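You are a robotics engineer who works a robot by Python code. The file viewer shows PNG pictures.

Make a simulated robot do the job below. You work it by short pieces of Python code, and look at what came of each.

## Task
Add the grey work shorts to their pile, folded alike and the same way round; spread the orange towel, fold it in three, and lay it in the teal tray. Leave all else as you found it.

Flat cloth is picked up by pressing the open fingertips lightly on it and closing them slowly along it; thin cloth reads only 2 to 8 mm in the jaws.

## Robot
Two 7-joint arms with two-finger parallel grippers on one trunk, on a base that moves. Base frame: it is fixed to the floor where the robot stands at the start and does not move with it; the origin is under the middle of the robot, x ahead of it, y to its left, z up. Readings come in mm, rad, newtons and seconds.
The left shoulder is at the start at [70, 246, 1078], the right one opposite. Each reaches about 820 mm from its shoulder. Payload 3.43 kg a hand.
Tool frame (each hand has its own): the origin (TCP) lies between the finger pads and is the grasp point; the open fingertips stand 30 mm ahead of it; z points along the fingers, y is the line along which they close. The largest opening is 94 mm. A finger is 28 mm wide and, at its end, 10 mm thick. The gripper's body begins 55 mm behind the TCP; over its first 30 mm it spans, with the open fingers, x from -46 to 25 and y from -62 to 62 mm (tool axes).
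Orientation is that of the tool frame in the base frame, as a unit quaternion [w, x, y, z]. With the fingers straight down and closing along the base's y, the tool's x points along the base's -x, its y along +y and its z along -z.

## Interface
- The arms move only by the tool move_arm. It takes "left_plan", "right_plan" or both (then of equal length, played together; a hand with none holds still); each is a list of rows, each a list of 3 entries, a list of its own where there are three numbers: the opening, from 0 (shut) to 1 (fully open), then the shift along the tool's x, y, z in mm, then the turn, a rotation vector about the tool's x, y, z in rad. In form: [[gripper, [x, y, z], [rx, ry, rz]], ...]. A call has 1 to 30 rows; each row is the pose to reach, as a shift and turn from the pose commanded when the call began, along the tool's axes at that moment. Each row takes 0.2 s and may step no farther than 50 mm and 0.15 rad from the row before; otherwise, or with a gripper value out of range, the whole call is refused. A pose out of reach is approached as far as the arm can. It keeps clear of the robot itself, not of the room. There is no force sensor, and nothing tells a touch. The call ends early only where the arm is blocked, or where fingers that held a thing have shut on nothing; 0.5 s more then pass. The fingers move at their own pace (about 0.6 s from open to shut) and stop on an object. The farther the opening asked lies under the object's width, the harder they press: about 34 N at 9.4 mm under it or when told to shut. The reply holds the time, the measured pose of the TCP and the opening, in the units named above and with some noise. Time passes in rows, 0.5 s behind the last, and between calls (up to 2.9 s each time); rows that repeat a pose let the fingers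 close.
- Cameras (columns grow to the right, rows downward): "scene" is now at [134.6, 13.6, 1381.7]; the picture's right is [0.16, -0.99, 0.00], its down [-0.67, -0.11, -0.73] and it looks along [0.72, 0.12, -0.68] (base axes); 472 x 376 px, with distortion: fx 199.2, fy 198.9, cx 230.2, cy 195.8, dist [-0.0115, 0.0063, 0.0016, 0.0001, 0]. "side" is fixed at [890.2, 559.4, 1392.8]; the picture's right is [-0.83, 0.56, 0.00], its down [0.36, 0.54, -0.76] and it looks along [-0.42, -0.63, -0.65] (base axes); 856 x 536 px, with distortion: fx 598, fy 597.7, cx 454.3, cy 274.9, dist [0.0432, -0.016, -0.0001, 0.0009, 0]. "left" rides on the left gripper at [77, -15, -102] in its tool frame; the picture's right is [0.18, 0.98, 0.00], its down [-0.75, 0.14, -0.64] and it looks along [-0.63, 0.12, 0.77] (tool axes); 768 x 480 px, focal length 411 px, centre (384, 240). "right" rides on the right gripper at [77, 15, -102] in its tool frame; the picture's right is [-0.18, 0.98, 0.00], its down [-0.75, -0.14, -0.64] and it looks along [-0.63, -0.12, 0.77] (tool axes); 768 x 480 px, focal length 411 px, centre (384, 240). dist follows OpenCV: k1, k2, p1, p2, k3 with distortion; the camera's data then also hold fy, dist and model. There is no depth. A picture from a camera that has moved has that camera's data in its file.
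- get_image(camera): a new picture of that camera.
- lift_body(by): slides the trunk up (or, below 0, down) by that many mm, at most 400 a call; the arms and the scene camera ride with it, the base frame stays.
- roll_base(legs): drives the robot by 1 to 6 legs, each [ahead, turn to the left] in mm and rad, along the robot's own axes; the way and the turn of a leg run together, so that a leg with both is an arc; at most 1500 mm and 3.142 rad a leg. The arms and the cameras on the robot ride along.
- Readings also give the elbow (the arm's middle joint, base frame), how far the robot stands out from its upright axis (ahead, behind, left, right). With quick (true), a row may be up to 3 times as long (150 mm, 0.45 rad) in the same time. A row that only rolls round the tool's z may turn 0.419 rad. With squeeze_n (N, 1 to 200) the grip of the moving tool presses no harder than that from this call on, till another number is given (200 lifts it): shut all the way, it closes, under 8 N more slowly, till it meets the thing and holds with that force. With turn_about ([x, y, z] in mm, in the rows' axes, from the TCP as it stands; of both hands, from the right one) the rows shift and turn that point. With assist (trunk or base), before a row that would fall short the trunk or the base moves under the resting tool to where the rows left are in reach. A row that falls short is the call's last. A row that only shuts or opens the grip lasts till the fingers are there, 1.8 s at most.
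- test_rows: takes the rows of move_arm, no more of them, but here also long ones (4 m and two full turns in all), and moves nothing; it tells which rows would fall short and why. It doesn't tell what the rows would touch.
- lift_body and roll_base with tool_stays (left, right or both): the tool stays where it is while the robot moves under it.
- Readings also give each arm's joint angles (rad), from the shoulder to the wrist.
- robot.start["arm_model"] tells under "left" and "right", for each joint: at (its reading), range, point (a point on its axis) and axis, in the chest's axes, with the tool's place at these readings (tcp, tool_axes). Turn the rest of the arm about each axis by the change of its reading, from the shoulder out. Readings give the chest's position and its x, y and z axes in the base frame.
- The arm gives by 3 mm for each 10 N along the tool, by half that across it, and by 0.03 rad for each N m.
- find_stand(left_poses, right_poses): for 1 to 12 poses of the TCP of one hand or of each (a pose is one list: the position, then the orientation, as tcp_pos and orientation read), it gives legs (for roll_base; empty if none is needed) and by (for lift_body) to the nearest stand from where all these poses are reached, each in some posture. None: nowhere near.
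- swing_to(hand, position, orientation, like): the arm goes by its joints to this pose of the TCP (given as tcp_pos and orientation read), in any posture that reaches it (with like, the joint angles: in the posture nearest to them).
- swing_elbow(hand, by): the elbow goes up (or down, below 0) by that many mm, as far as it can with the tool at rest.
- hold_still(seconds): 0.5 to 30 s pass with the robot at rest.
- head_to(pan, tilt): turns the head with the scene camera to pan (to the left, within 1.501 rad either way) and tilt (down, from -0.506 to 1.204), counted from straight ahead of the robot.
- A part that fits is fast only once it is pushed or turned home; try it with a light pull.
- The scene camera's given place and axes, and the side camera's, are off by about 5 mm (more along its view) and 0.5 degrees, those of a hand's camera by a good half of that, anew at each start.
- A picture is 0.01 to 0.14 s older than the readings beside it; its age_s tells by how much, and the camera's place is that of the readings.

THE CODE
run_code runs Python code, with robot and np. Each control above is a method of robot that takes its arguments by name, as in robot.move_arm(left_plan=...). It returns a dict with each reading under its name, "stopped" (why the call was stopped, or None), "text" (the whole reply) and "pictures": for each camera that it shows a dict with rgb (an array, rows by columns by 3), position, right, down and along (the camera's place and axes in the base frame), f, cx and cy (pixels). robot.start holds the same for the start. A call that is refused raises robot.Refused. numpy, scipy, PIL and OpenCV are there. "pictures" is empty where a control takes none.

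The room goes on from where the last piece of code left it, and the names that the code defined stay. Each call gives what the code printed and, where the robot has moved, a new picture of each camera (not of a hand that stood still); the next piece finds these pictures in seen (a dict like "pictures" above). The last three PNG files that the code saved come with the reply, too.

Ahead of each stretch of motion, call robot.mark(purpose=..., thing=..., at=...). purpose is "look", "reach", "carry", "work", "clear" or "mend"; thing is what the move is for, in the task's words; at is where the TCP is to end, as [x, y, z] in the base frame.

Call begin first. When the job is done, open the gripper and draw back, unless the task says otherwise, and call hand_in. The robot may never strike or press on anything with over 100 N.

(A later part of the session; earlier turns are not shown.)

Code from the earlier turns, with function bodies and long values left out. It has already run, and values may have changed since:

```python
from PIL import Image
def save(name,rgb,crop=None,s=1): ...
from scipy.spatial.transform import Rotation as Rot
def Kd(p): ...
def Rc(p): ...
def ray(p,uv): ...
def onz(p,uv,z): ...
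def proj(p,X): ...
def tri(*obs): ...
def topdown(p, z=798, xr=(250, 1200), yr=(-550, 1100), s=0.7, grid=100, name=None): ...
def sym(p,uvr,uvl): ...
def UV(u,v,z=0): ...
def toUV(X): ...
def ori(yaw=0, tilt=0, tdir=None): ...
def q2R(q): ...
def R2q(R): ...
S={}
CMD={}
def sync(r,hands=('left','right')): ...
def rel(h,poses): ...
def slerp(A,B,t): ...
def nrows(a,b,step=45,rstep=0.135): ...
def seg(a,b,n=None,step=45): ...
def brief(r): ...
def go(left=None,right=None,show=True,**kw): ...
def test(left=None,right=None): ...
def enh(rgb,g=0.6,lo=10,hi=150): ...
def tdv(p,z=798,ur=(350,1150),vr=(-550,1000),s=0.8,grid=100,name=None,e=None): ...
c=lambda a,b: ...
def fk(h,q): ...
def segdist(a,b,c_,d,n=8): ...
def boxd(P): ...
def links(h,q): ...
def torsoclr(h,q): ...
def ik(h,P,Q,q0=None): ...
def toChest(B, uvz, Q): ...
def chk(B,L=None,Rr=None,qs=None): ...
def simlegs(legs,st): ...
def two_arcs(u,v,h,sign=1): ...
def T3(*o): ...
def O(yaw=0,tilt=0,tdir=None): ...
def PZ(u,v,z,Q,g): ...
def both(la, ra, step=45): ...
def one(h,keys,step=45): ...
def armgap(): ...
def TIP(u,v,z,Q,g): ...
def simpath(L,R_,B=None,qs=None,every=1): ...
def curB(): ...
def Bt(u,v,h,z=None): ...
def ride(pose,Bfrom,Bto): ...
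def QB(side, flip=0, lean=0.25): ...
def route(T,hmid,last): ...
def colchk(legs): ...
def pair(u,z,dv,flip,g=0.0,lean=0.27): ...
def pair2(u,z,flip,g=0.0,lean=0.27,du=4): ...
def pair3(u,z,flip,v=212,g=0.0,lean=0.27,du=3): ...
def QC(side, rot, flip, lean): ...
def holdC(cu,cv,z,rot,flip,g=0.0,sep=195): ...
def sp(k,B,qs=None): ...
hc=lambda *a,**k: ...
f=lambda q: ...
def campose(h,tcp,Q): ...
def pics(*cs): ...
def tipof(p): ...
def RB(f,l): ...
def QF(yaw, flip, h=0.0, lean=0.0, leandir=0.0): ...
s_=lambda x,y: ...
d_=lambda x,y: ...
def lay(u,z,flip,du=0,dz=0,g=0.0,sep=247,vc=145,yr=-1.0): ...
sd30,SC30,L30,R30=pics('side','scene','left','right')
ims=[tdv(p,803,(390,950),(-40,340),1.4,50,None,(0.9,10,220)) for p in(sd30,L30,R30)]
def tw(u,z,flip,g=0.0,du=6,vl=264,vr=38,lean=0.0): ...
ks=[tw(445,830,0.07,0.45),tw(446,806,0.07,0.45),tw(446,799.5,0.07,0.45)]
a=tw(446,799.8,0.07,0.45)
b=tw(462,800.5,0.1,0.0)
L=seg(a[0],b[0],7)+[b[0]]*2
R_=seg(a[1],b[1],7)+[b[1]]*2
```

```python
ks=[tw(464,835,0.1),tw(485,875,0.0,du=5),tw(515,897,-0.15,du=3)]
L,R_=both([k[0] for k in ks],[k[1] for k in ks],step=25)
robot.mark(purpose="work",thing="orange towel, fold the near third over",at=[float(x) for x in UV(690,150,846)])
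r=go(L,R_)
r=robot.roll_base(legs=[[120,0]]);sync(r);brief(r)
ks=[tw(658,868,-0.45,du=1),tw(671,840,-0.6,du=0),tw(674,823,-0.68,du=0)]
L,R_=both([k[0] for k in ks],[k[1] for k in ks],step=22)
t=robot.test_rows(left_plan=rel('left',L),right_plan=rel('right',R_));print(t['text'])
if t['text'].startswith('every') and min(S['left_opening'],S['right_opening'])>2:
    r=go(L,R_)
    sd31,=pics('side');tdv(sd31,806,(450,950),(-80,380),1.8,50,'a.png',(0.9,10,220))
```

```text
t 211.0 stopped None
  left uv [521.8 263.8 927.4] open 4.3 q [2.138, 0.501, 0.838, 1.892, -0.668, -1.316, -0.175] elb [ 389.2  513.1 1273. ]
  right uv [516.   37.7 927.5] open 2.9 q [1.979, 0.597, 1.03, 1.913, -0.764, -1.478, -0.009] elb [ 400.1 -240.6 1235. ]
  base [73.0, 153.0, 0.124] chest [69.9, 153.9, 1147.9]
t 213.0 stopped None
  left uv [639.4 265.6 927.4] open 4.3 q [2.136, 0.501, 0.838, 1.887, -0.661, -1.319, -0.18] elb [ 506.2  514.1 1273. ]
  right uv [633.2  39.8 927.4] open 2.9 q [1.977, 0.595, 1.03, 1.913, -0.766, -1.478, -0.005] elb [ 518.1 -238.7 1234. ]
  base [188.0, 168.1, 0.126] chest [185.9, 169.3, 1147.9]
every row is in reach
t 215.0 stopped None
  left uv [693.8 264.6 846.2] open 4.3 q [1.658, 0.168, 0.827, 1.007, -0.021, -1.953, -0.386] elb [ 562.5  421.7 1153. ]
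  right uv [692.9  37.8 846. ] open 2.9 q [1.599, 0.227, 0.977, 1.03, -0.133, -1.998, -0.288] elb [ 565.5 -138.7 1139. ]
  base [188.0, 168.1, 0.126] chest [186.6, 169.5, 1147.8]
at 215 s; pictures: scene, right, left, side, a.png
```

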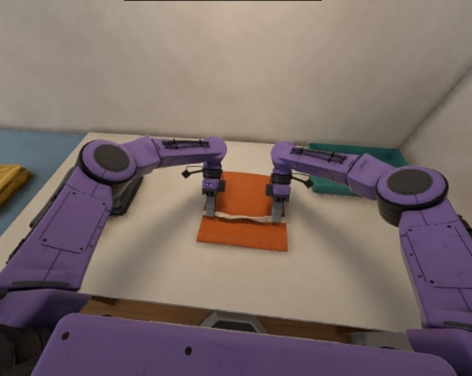

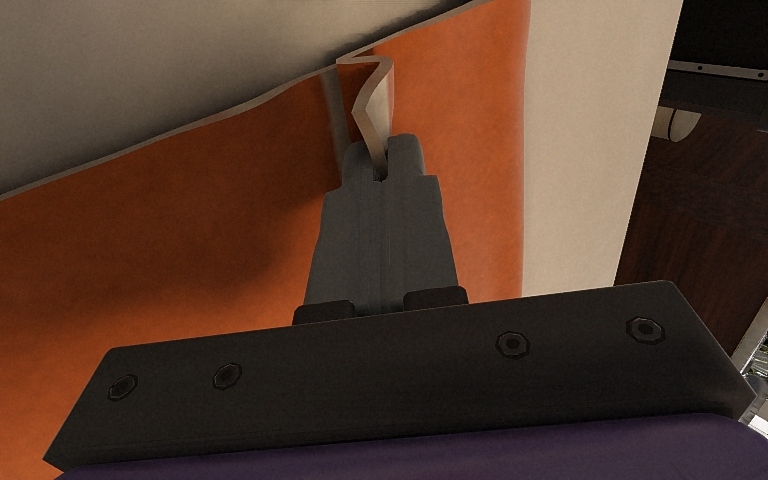

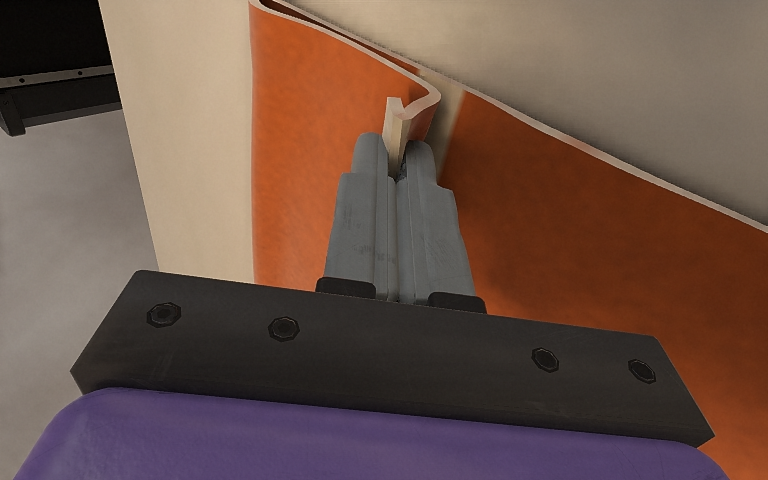

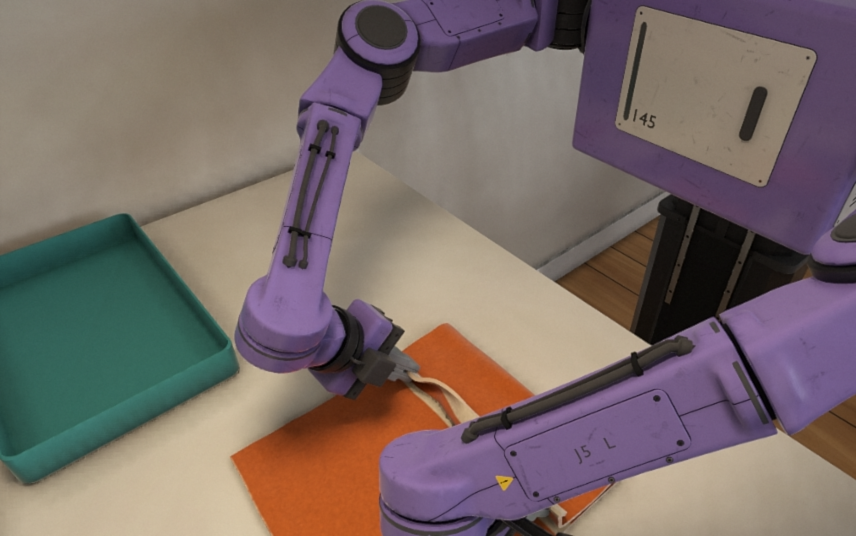

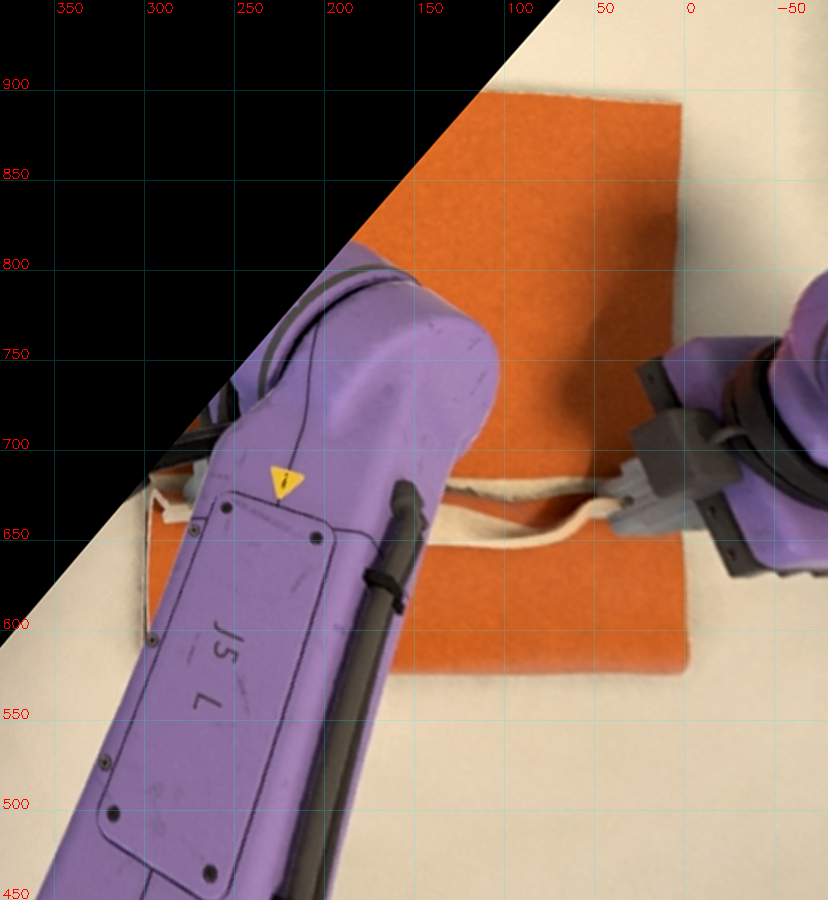

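```python
ks=[tw(694,820,-0.68,du=0),tw(698,821,-0.66,0.2,du=0),tw(708,821,-0.6,0.3,du=0),tw(742,819,-0.45,0.3,du=0)]
L,R_=both([k[0] for k in ks],[k[1] for k in ks],step=12)
k=tw(760,890,-0.15,0.45,du=4);L2_=seg(L[-1],k[0],3);R2_=seg(R_[-1],k[1],3)
t=robot.test_rows(left_plan=rel('left',L+L2_),right_plan=rel('right',R_+R2_));print(t['text'])
if t['text'].startswith('every'):
    r=go(L[:2],R_[:2],show=False) if False else None
    r=go(L,R_,show=False)
    robot.mark(purpose="clear",thing="orange towel",at=[float(x) for x in L2_[-1][0]])
    r=go(L2_,R2_)
    SC32,L32,R32=pics('scene','left','right')
    ims=[tdv(p,806,(520,950),(-40,340),1.4,50,None,(0.9,10,220)) for p in(SC32,L32,R32)]
    Image.fromarray(np.hstack(ims)).save('a.png')
```

```text
every row is in reach
t 218.5 stopped None
  left uv [769.  264.2 919. ] open 42.5 q [1.948, 0.258, 0.824, 1.255, -0.435, -1.482, -0.469] elb [ 545.5  447.9 1234. ]
  right uv [761.2  38.3 919.2] open 42.5 q [1.854, 0.36, 1.019, 1.316, -0.602, -1.581, -0.314] elb [ 550.9 -176.2 1211. ]
  base [188.0, 168.1, 0.126] chest [187.0, 169.6, 1147.5]
at 219 s; pictures: scene, right, left, side, a.png
```

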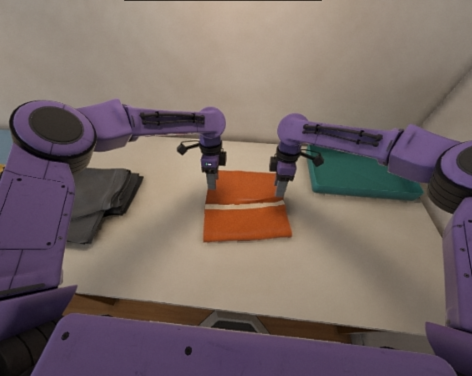

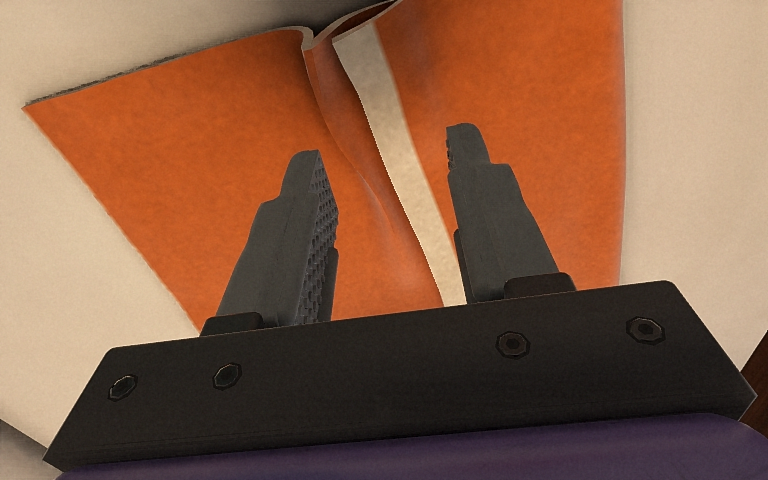

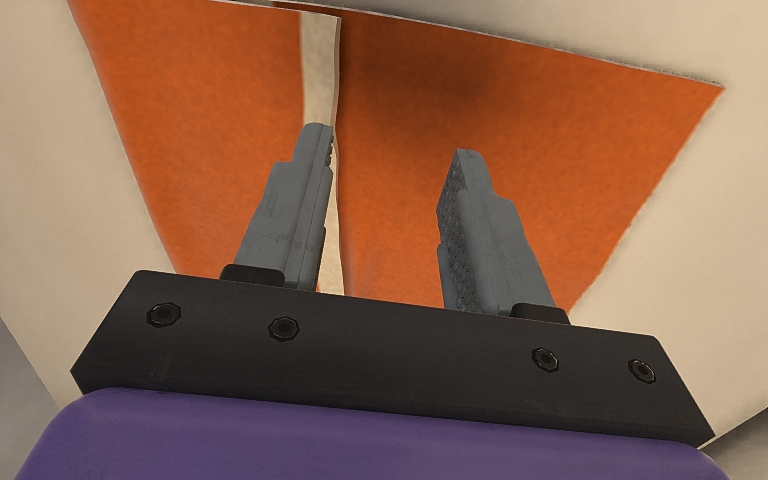

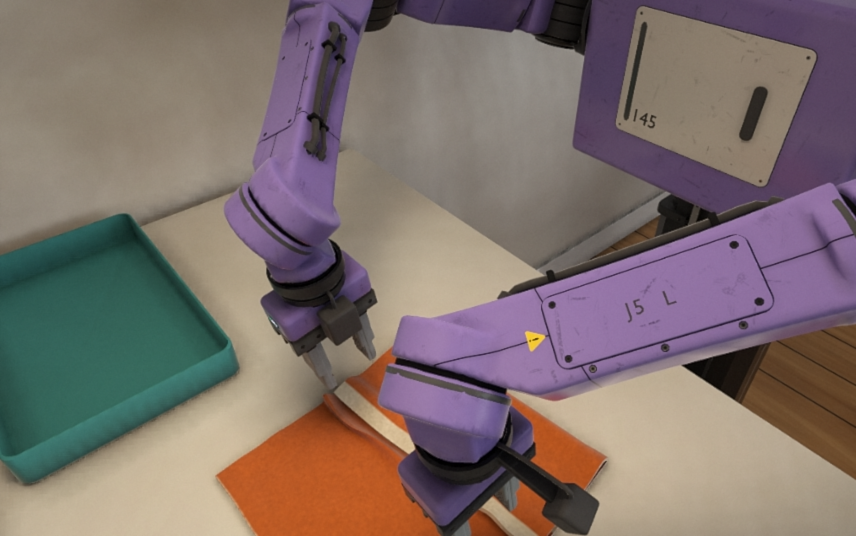

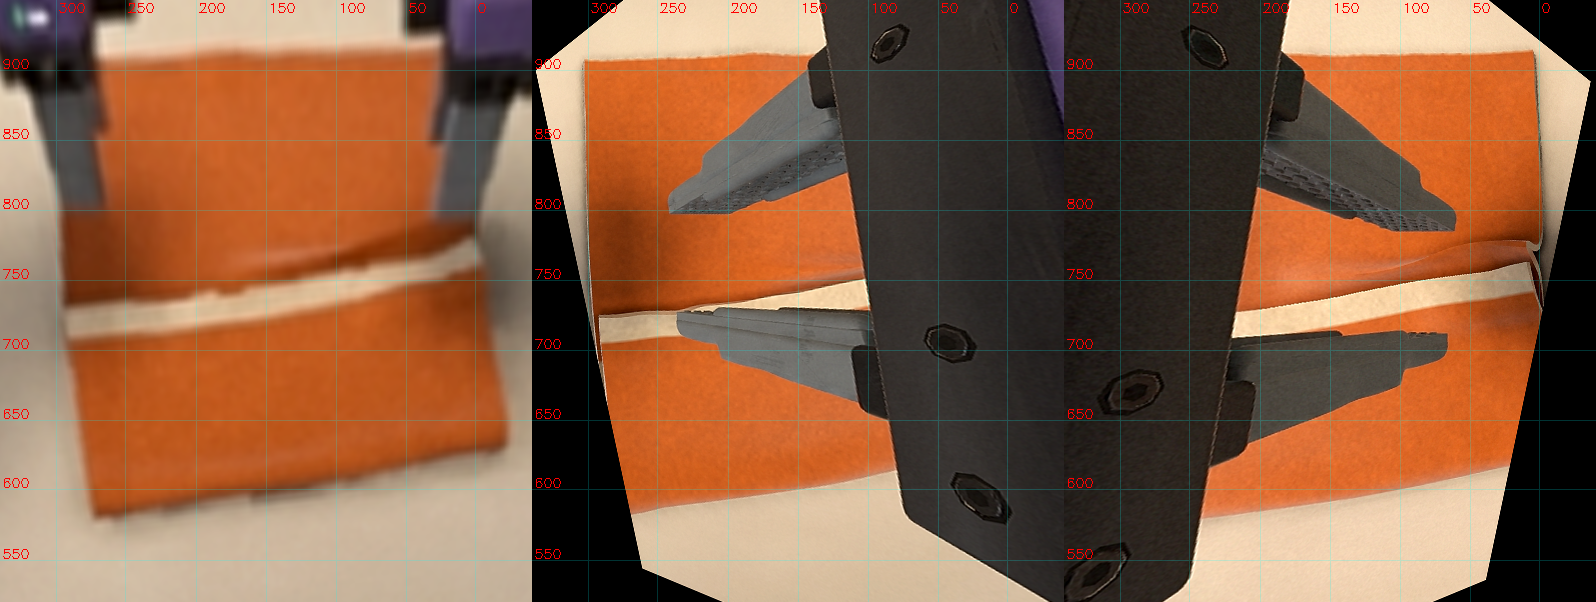

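```python
P=pics('side','scene','left','right')
print(type(P), list(P.keys()) if isinstance(P,dict) else len(P))
import inspect
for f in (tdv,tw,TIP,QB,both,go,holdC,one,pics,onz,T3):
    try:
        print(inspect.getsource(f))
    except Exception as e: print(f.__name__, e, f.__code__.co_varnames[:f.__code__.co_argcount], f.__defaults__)
```

```text
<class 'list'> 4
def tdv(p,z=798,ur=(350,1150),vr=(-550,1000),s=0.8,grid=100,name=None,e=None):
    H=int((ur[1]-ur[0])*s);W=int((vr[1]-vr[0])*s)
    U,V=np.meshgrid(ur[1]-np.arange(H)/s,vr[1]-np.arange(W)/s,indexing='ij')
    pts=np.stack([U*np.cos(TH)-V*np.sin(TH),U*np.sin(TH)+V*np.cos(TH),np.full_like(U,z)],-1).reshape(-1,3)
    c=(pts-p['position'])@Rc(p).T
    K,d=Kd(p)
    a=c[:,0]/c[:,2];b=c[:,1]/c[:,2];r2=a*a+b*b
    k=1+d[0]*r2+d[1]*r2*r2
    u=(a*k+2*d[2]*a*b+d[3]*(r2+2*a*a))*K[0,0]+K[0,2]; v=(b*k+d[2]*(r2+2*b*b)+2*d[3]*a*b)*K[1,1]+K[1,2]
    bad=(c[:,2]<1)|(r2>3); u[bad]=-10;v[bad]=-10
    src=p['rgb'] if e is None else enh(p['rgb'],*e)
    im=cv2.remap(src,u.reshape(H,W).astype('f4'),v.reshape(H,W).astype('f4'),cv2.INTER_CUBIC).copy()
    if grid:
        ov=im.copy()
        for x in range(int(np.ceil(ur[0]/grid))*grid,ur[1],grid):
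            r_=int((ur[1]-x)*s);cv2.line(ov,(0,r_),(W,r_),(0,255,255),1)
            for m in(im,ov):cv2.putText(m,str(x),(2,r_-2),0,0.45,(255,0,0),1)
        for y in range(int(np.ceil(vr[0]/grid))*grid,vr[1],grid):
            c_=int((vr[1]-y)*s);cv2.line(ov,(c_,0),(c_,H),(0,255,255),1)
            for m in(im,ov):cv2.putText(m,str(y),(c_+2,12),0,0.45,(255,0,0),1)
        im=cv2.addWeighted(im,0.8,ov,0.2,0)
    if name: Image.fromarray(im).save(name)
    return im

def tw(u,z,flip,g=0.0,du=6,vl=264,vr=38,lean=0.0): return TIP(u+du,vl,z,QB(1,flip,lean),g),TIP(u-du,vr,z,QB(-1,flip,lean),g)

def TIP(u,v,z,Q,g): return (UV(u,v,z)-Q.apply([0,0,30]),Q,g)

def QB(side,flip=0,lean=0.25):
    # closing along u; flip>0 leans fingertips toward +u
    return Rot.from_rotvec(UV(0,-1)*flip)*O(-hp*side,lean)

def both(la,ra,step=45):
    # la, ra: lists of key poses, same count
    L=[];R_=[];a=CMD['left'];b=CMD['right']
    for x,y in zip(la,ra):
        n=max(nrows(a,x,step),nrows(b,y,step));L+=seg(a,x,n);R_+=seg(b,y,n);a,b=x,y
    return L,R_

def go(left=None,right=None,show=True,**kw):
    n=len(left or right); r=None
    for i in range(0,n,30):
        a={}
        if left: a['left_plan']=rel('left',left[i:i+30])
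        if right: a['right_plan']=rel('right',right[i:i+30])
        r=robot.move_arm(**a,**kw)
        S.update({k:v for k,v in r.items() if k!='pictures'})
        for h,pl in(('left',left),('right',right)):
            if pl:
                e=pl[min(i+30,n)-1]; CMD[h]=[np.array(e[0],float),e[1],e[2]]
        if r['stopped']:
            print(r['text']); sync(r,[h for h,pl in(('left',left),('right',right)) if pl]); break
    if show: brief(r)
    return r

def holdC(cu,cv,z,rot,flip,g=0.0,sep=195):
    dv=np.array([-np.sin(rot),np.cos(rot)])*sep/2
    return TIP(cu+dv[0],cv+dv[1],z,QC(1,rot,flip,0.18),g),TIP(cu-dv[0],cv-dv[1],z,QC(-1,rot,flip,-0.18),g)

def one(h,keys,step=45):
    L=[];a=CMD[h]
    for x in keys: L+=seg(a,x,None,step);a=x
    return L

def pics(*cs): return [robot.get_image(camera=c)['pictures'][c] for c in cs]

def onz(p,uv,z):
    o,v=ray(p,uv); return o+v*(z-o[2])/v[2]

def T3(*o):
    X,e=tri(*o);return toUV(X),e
at 219 s; pictures: none, as the robot has not moved
```

```python
a=tdv(P[0],z=804,ur=(500,1100),vr=(-200,450),s=1.4,grid=50,name='a.png')
Image.fromarray(P[0]['rgb']).resize((1284,804),Image.LANCZOS).save('b.png')
Image.fromarray(np.hstack([P[2]['rgb'],P[3]['rgb']])).save('c.png')
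print(S['text'])
```

```text
t: 218.5
left_tcp_pos: [731.8, 354.4, 919.0]
left_orientation: [-0.05, 0.661, 0.747, -0.057]
left_opening: 42.5
left_joint angles: [1.948, 0.258, 0.824, 1.255, -0.435, -1.482, -0.469]
left_elbow: [488.0, 510.0, 1234.0]
right_tcp_pos: [751.1, 129.1, 919.2]
right_orientation: [0.055, 0.746, -0.662, -0.049]
right_opening: 42.5
right_joint angles: [1.854, 0.36, 1.019, 1.316, -0.602, -1.581, -0.314]
right_elbow: [568.0, -109.0, 1211.0]
left joints allow a turn about the tool's z of: [3.316, -4.014]
right joints allow a turn about the tool's z of: [4.014, -3.316]
trunk travel left (down, up): [-728.0, 112.0]
robot x, y, heading: [188.0, 168.1, 0.126]
stands out: [650.0, 270.0, 380.0, 400.0]
chest position: [187.0, 169.6, 1147.5]
chest axes: [[0.9918, 0.1277, -0.0004], [-0.1277, 0.9918, -0.0001], [0.0004, 0.0001, 1.0]]
head pan, tilt: [0.099, 0.951]
at 219 s; pictures: a.png, b.png, c.png
```

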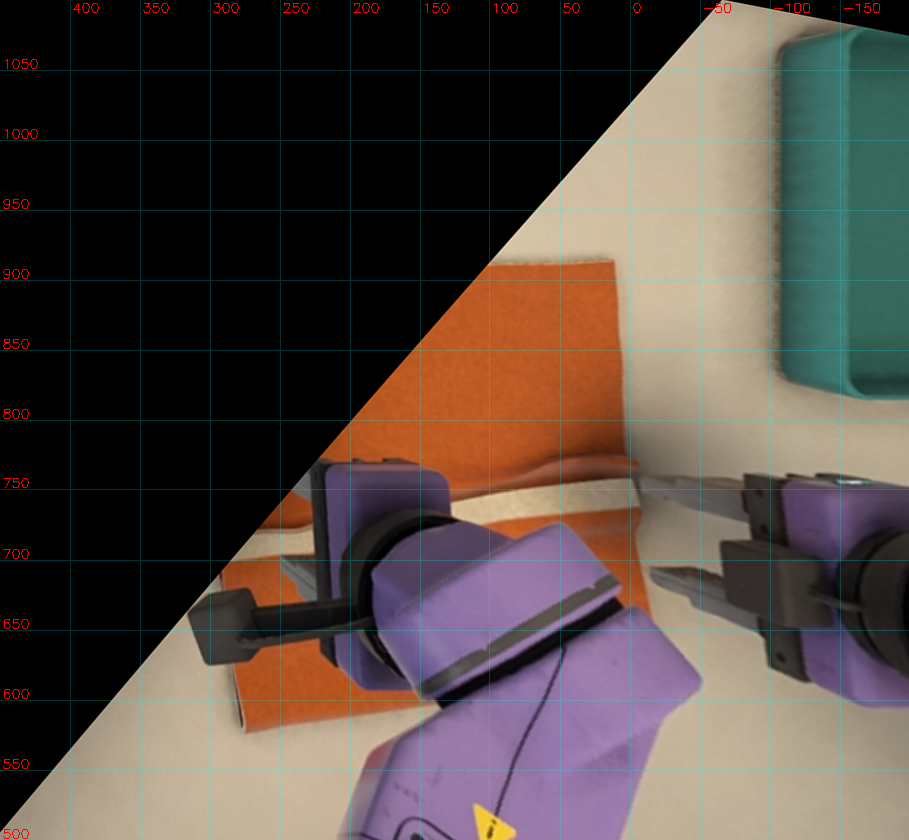

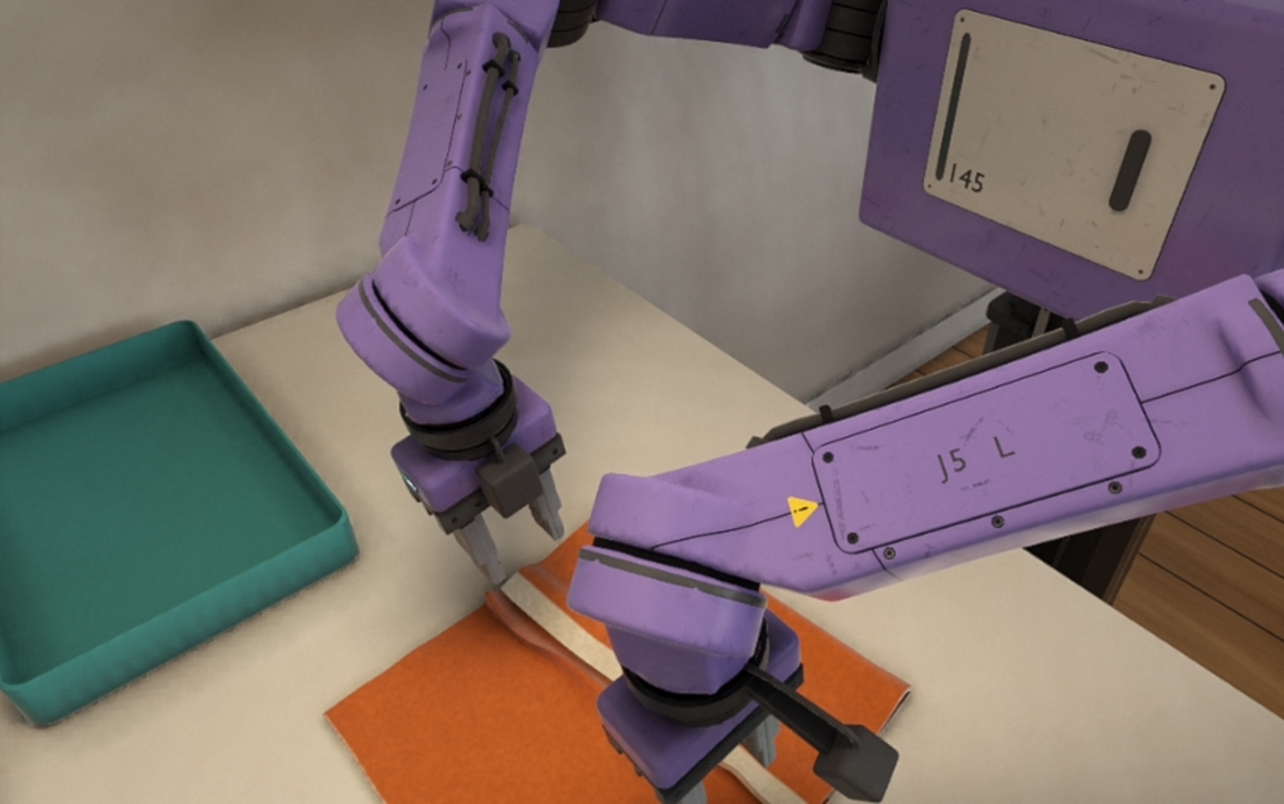

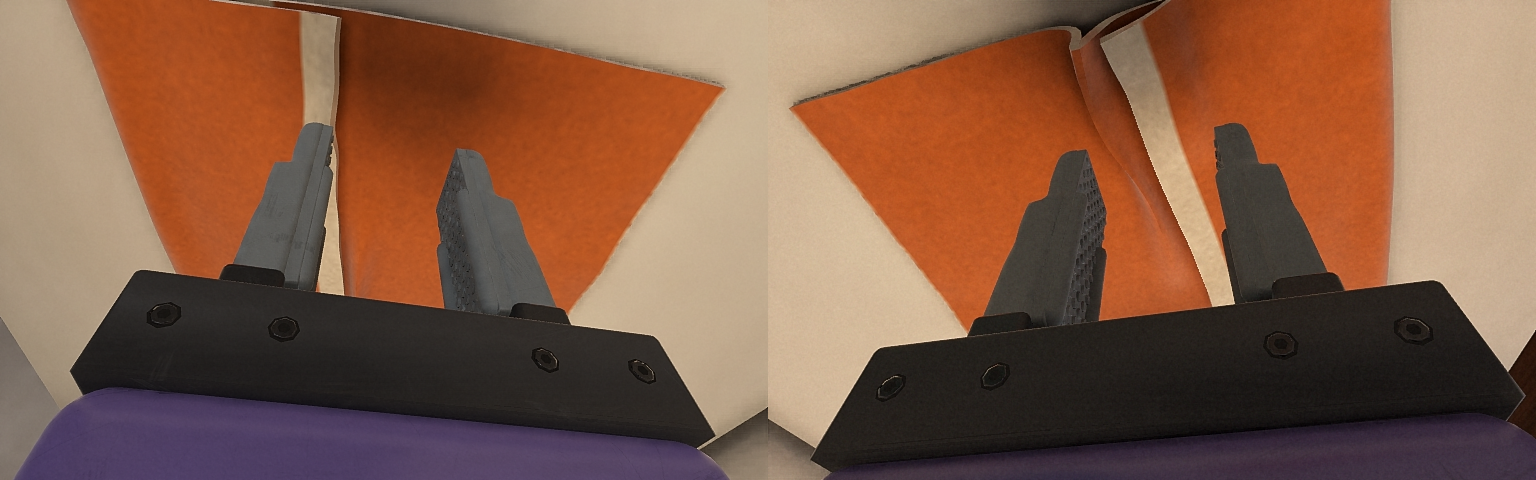

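```python
print(curB())
legs=[[135,0.0]]
print(colchk(legs))
robot.mark(purpose='reach',thing='far edge of the orange towel',at=[float(x) for x in UV(892,264,830)])
r=robot.roll_base(legs=legs); sync(r); brief(r); print(curB())
P=pics('side','scene','left','right')
a=tdv(P[2],z=803,ur=(680,1000),vr=(-60,360),s=1.8,grid=50)
b=tdv(P[3],z=803,ur=(680,1000),vr=(-60,360),s=1.8,grid=50)
Image.fromarray(np.hstack([a,b])).save('a.png')
```

```text
(187.0, 169.6, 0.126, 1147.5)
342 145 0.01
column max u 298
297.6108051375788
t 220.5 stopped None
  left uv [902.9 264.6 919.9] open 42.5 q [1.946, 0.258, 0.826, 1.251, -0.431, -1.485, -0.471] elb [ 680.6  448.7 1234. ]
  right uv [894.5  38.4 920. ] open 42.5 q [1.852, 0.36, 1.019, 1.314, -0.6, -1.583, -0.316] elb [ 685.9 -175.4 1211. ]
  base [320.8, 182.1, 0.13] chest [319.2, 186.5, 1147.6]
(319.2, 186.5, 0.13, 1147.6)
at 221 s; pictures: scene, right, left, side, a.png
```

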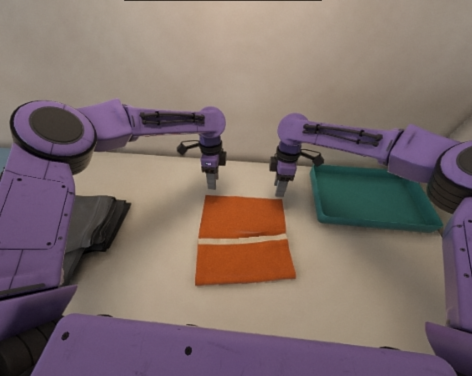

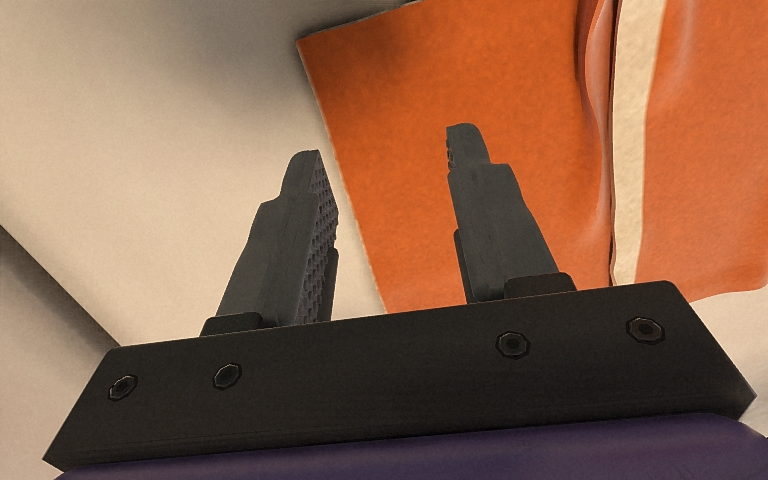

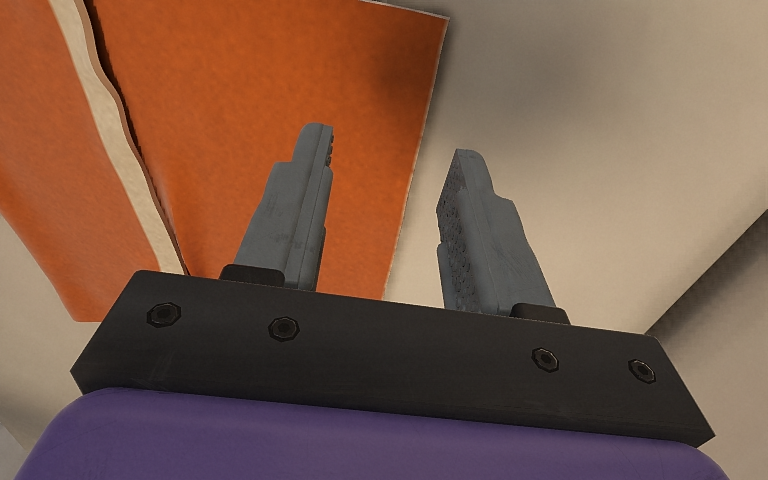

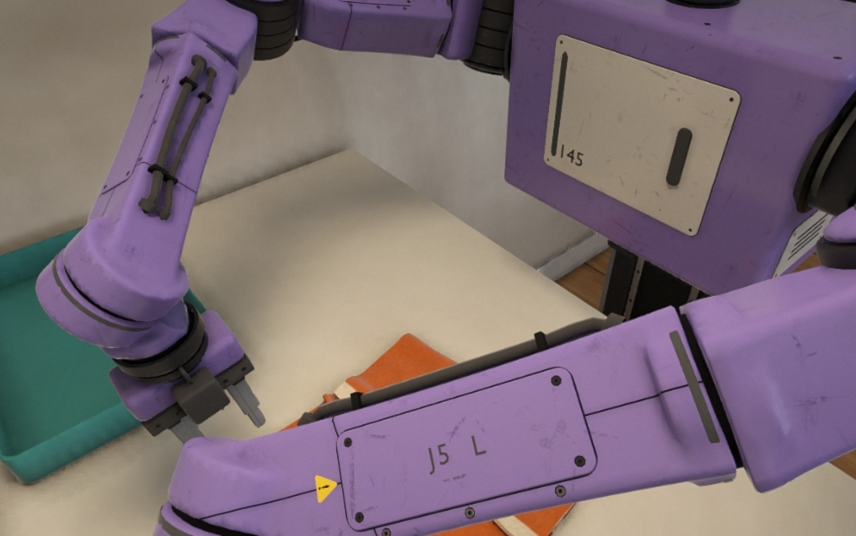

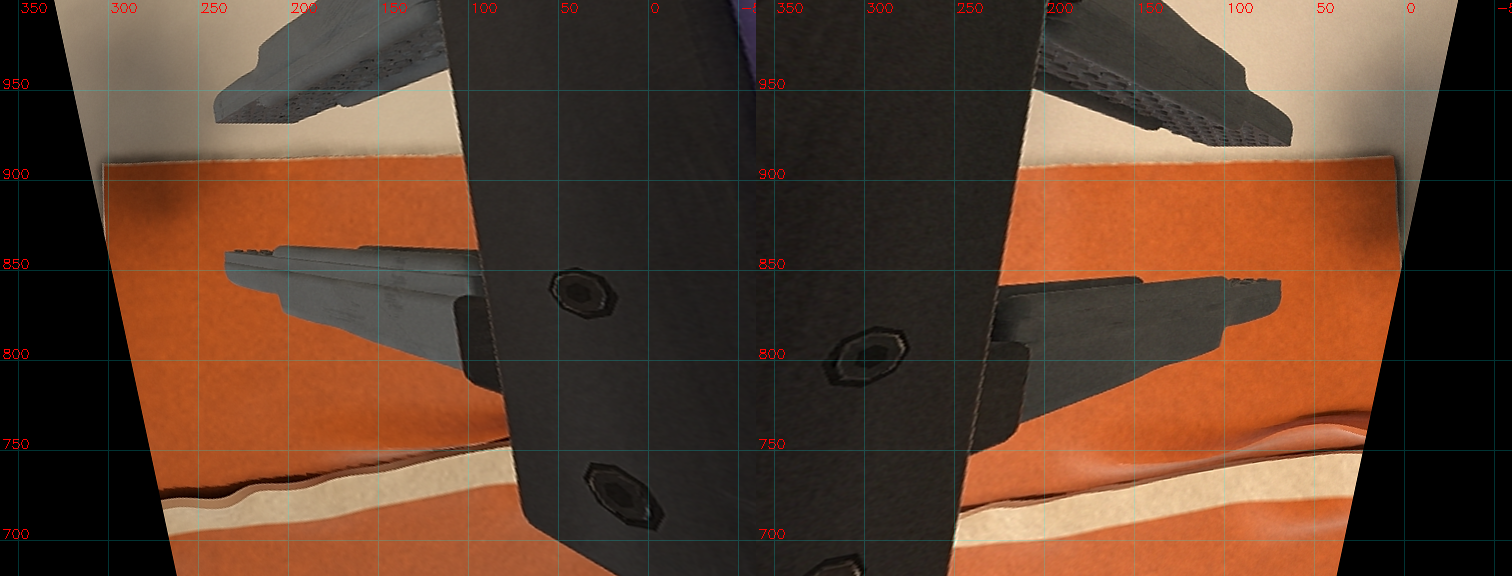

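```python
def t2(u,z,flip,g=0.0,du=-1,vl=265,vr=43): return tw(u,z,flip,g,du,vl,vr)
k1=t2(895,812,-0.07,0.45); k2=t2(895,799.5,-0.07,0.45)
L,R_=both([k1[0]],[k1[1]])
L+=seg(k1[0],k2[0],2);R_+=seg(k1[1],k2[1],2)
k3=t2(879,799.5,-0.07,0.0)
L+=seg(k2[0],k3[0],7);R_+=seg(k2[1],k3[1],7)
L+=[k3[0]];R_+=[k3[1]]
print(len(L),robot.test_rows(left_plan=rel('left',L),right_plan=rel('right',R_))['text'][:200])
robot.mark(purpose='reach',thing='far edge of the orange towel',at=[float(x) for x in k3[0][0]])
r=go(L,R_)
```

```text
12 every row is in reach
t 223.4 stopped None
  left uv [881.3 264.8 832.8] open 7.6 q [1.874, 0.251, 0.724, 1.389, -0.672, -1.138, -0.475] elb [ 686.8  449.  1211. ]
  right uv [883.2  43.1 832.7] open 9.0 q [1.742, 0.349, 0.946, 1.379, -0.852, -1.295, -0.328] elb [ 691.3 -173.  1177. ]
  base [320.9, 182.1, 0.13] chest [318.9, 186.5, 1146.7]
at 223 s; pictures: scene, right, left, side
```

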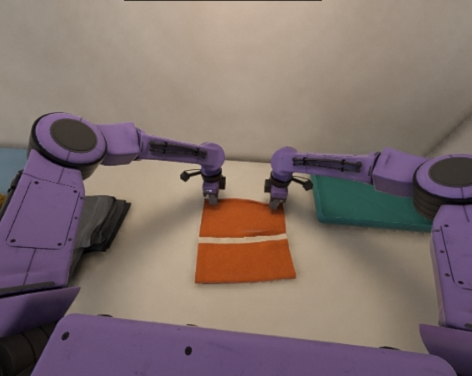

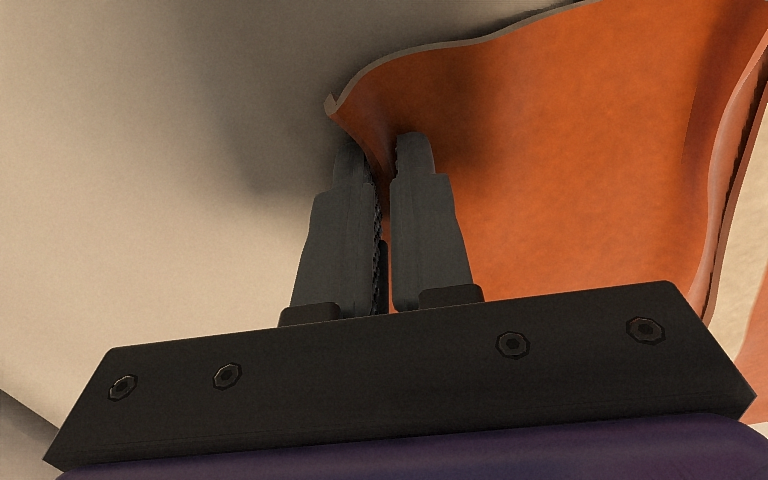

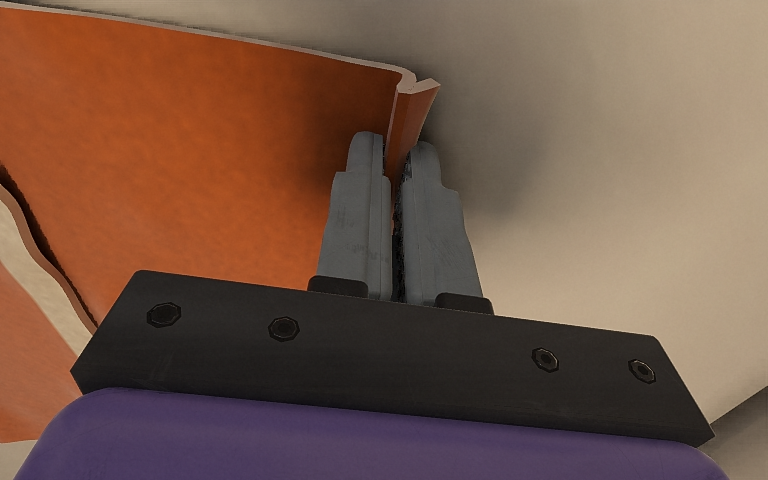

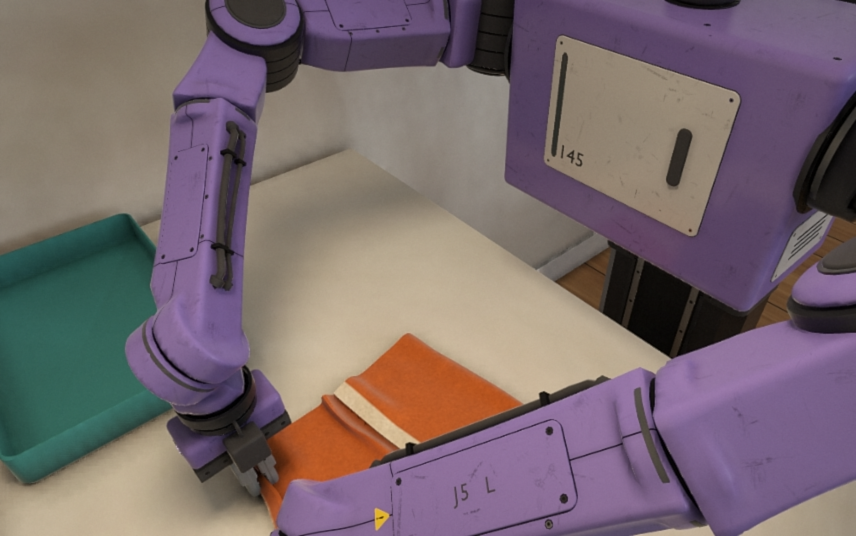

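```python
k1=t2(888,810,-0.07); k2=t2(945,814,-0.07)
L,R_=both([k1[0],k2[0]],[k1[1],k2[1]],step=15)
print(len(L),robot.test_rows(left_plan=rel('left',L),right_plan=rel('right',R_))['text'][:200])
robot.mark(purpose='mend',thing='orange towel (pull the ridge out)',at=[float(x) for x in k2[0][0]])
r=go(L,R_)
P=pics('side','scene','left','right')
a=tdv(P[1],z=804,ur=(550,1000),vr=(-80,380),s=1.6,grid=50)
b=tdv(P[0],z=804,ur=(550,1000),vr=(-80,380),s=1.6,grid=50)
Image.fromarray(np.hstack([a,b])).save('a.png')
```

```text
5 every row is in reach
t 225.0 stopped None
  left uv [946.5 264.5 843.2] open 4.3 q [1.735, 0.154, 0.805, 0.991, -0.548, -1.347, -0.595] elb [ 697.1  418.6 1175. ]
  right uv [948.8  43.  843.6] open 4.3 q [1.639, 0.211, 1.023, 0.977, -0.728, -1.457, -0.485] elb [ 701.1 -132.9 1152. ]
  base [320.8, 182.1, 0.13] chest [320.5, 186.7, 1148.0]
at 225 s; pictures: scene, right, left, side, a.png
```

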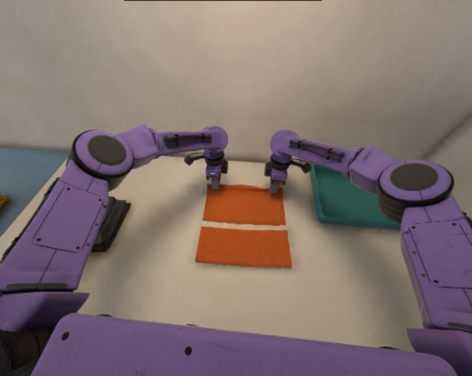

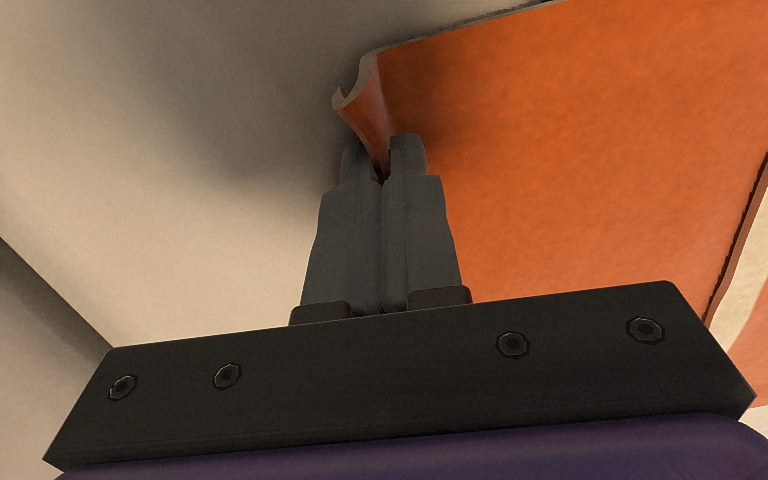

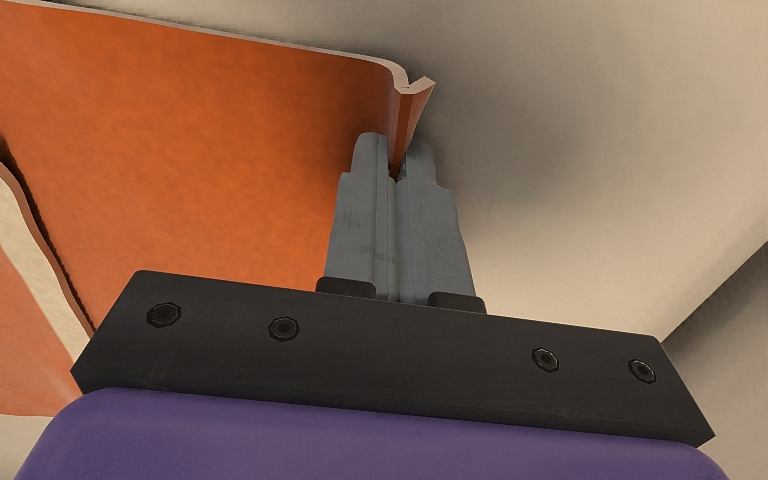

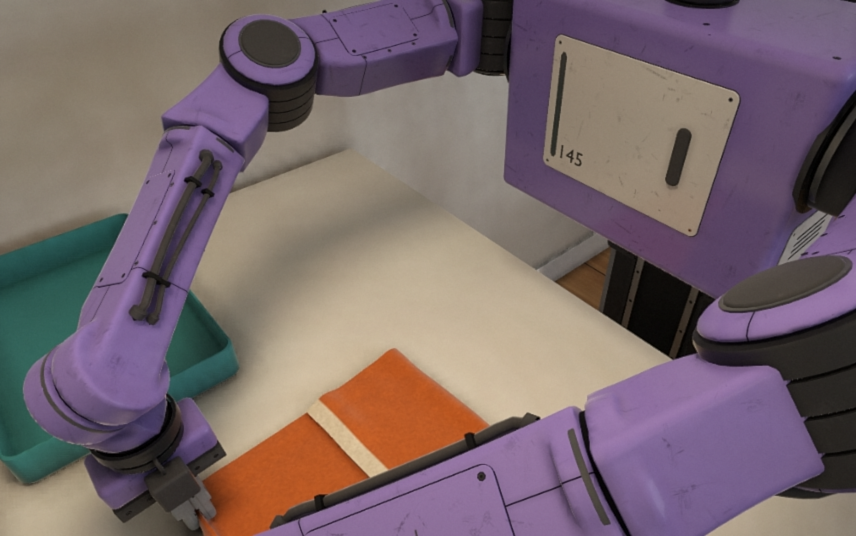

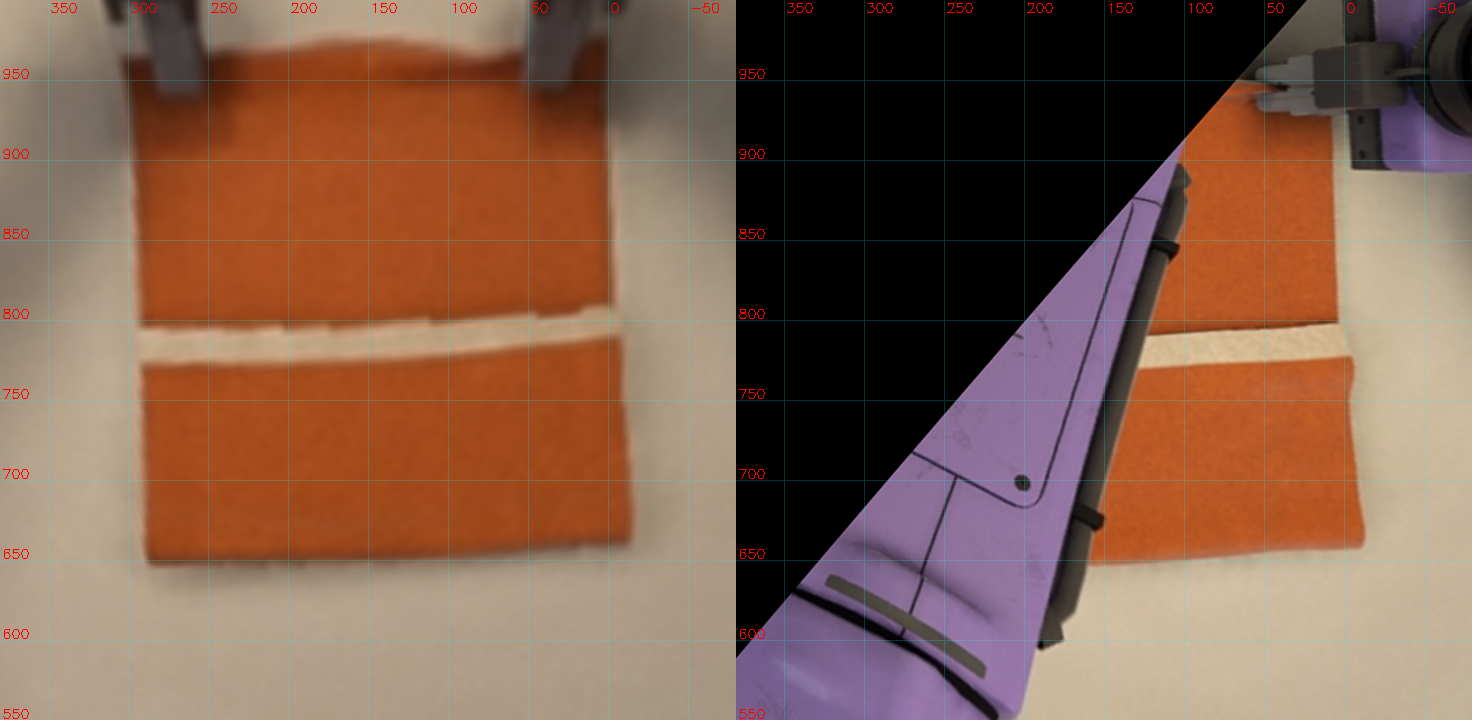

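```python
def t3(u,z,flip,g=0.0,du=-1,dv=0,yaw=0.0,vl=265,vr=43):
    Z=Rot.from_rotvec([0,0,yaw])
    return TIP(u+du,vl+dv,z,Z*QB(1,flip,0),g),TIP(u-du,vr+dv,z,Z*QB(-1,flip,0),g)
ks=[t3(928,850,0.04,0,-2,-1,0.01),t3(903,880,0.15,0,-3,-3,0.02),t3(872,897,0.27,0,-4,-5,0.03)]
L,R_=both([k[0] for k in ks],[k[1] for k in ks],step=28)
print(len(L),robot.test_rows(left_plan=rel('left',L),right_plan=rel('right',R_))['text'][:200])
robot.mark(purpose='work',thing='orange towel (fold the far third over)',at=[float(x) for x in t3(685,830,0.6,0,-7,-14)[0][0]])
r=go(L,R_,show=False)
r=robot.roll_base(legs=[[-118,0.0]]); sync(r); brief(r); print(curB())
print(tipof(CMD['left']),tipof(CMD['right']))
P=pics('side','scene','left','right')
a=tdv(P[1],z=806,ur=(550,1000),vr=(-80,380),s=1.6,grid=50)
b=tdv(P[0],z=806,ur=(550,1000),vr=(-80,380),s=1.6,grid=50)
Image.fromarray(np.hstack([a,b])).save('a.png')
a=tdv(P[2],z=807,ur=(600,900),vr=(-60,360),s=1.8,grid=50)
b=tdv(P[3],z=807,ur=(600,900),vr=(-60,360),s=1.8,grid=50)
Image.fromarray(np.hstack([a,b])).save('b.png')
```

```text
6 every row is in reach
t 229.4 stopped None
  left uv [739.7 258.1 927.1] open 4.3 q [2.279, 0.29, 0.634, 1.843, -1.014, -0.866, -0.127] elb [ 518.8  460.2 1314. ]
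  right uv [747.3  36.  926.6] open 4.3 q [2.061, 0.51, 0.894, 1.824, -1.185, -1.138, -0.063] elb [ 534.6 -219.6 1256. ]
  base [202.8, 173.0, 0.125] chest [200.2, 171.4, 1148.2]
(200.2, 171.4, 0.125, 1148.2)
[747.6 258.4 898.2] [755.1  36.3 897.6]
at 229 s; pictures: scene, right, left, side, a.png, b.png
```

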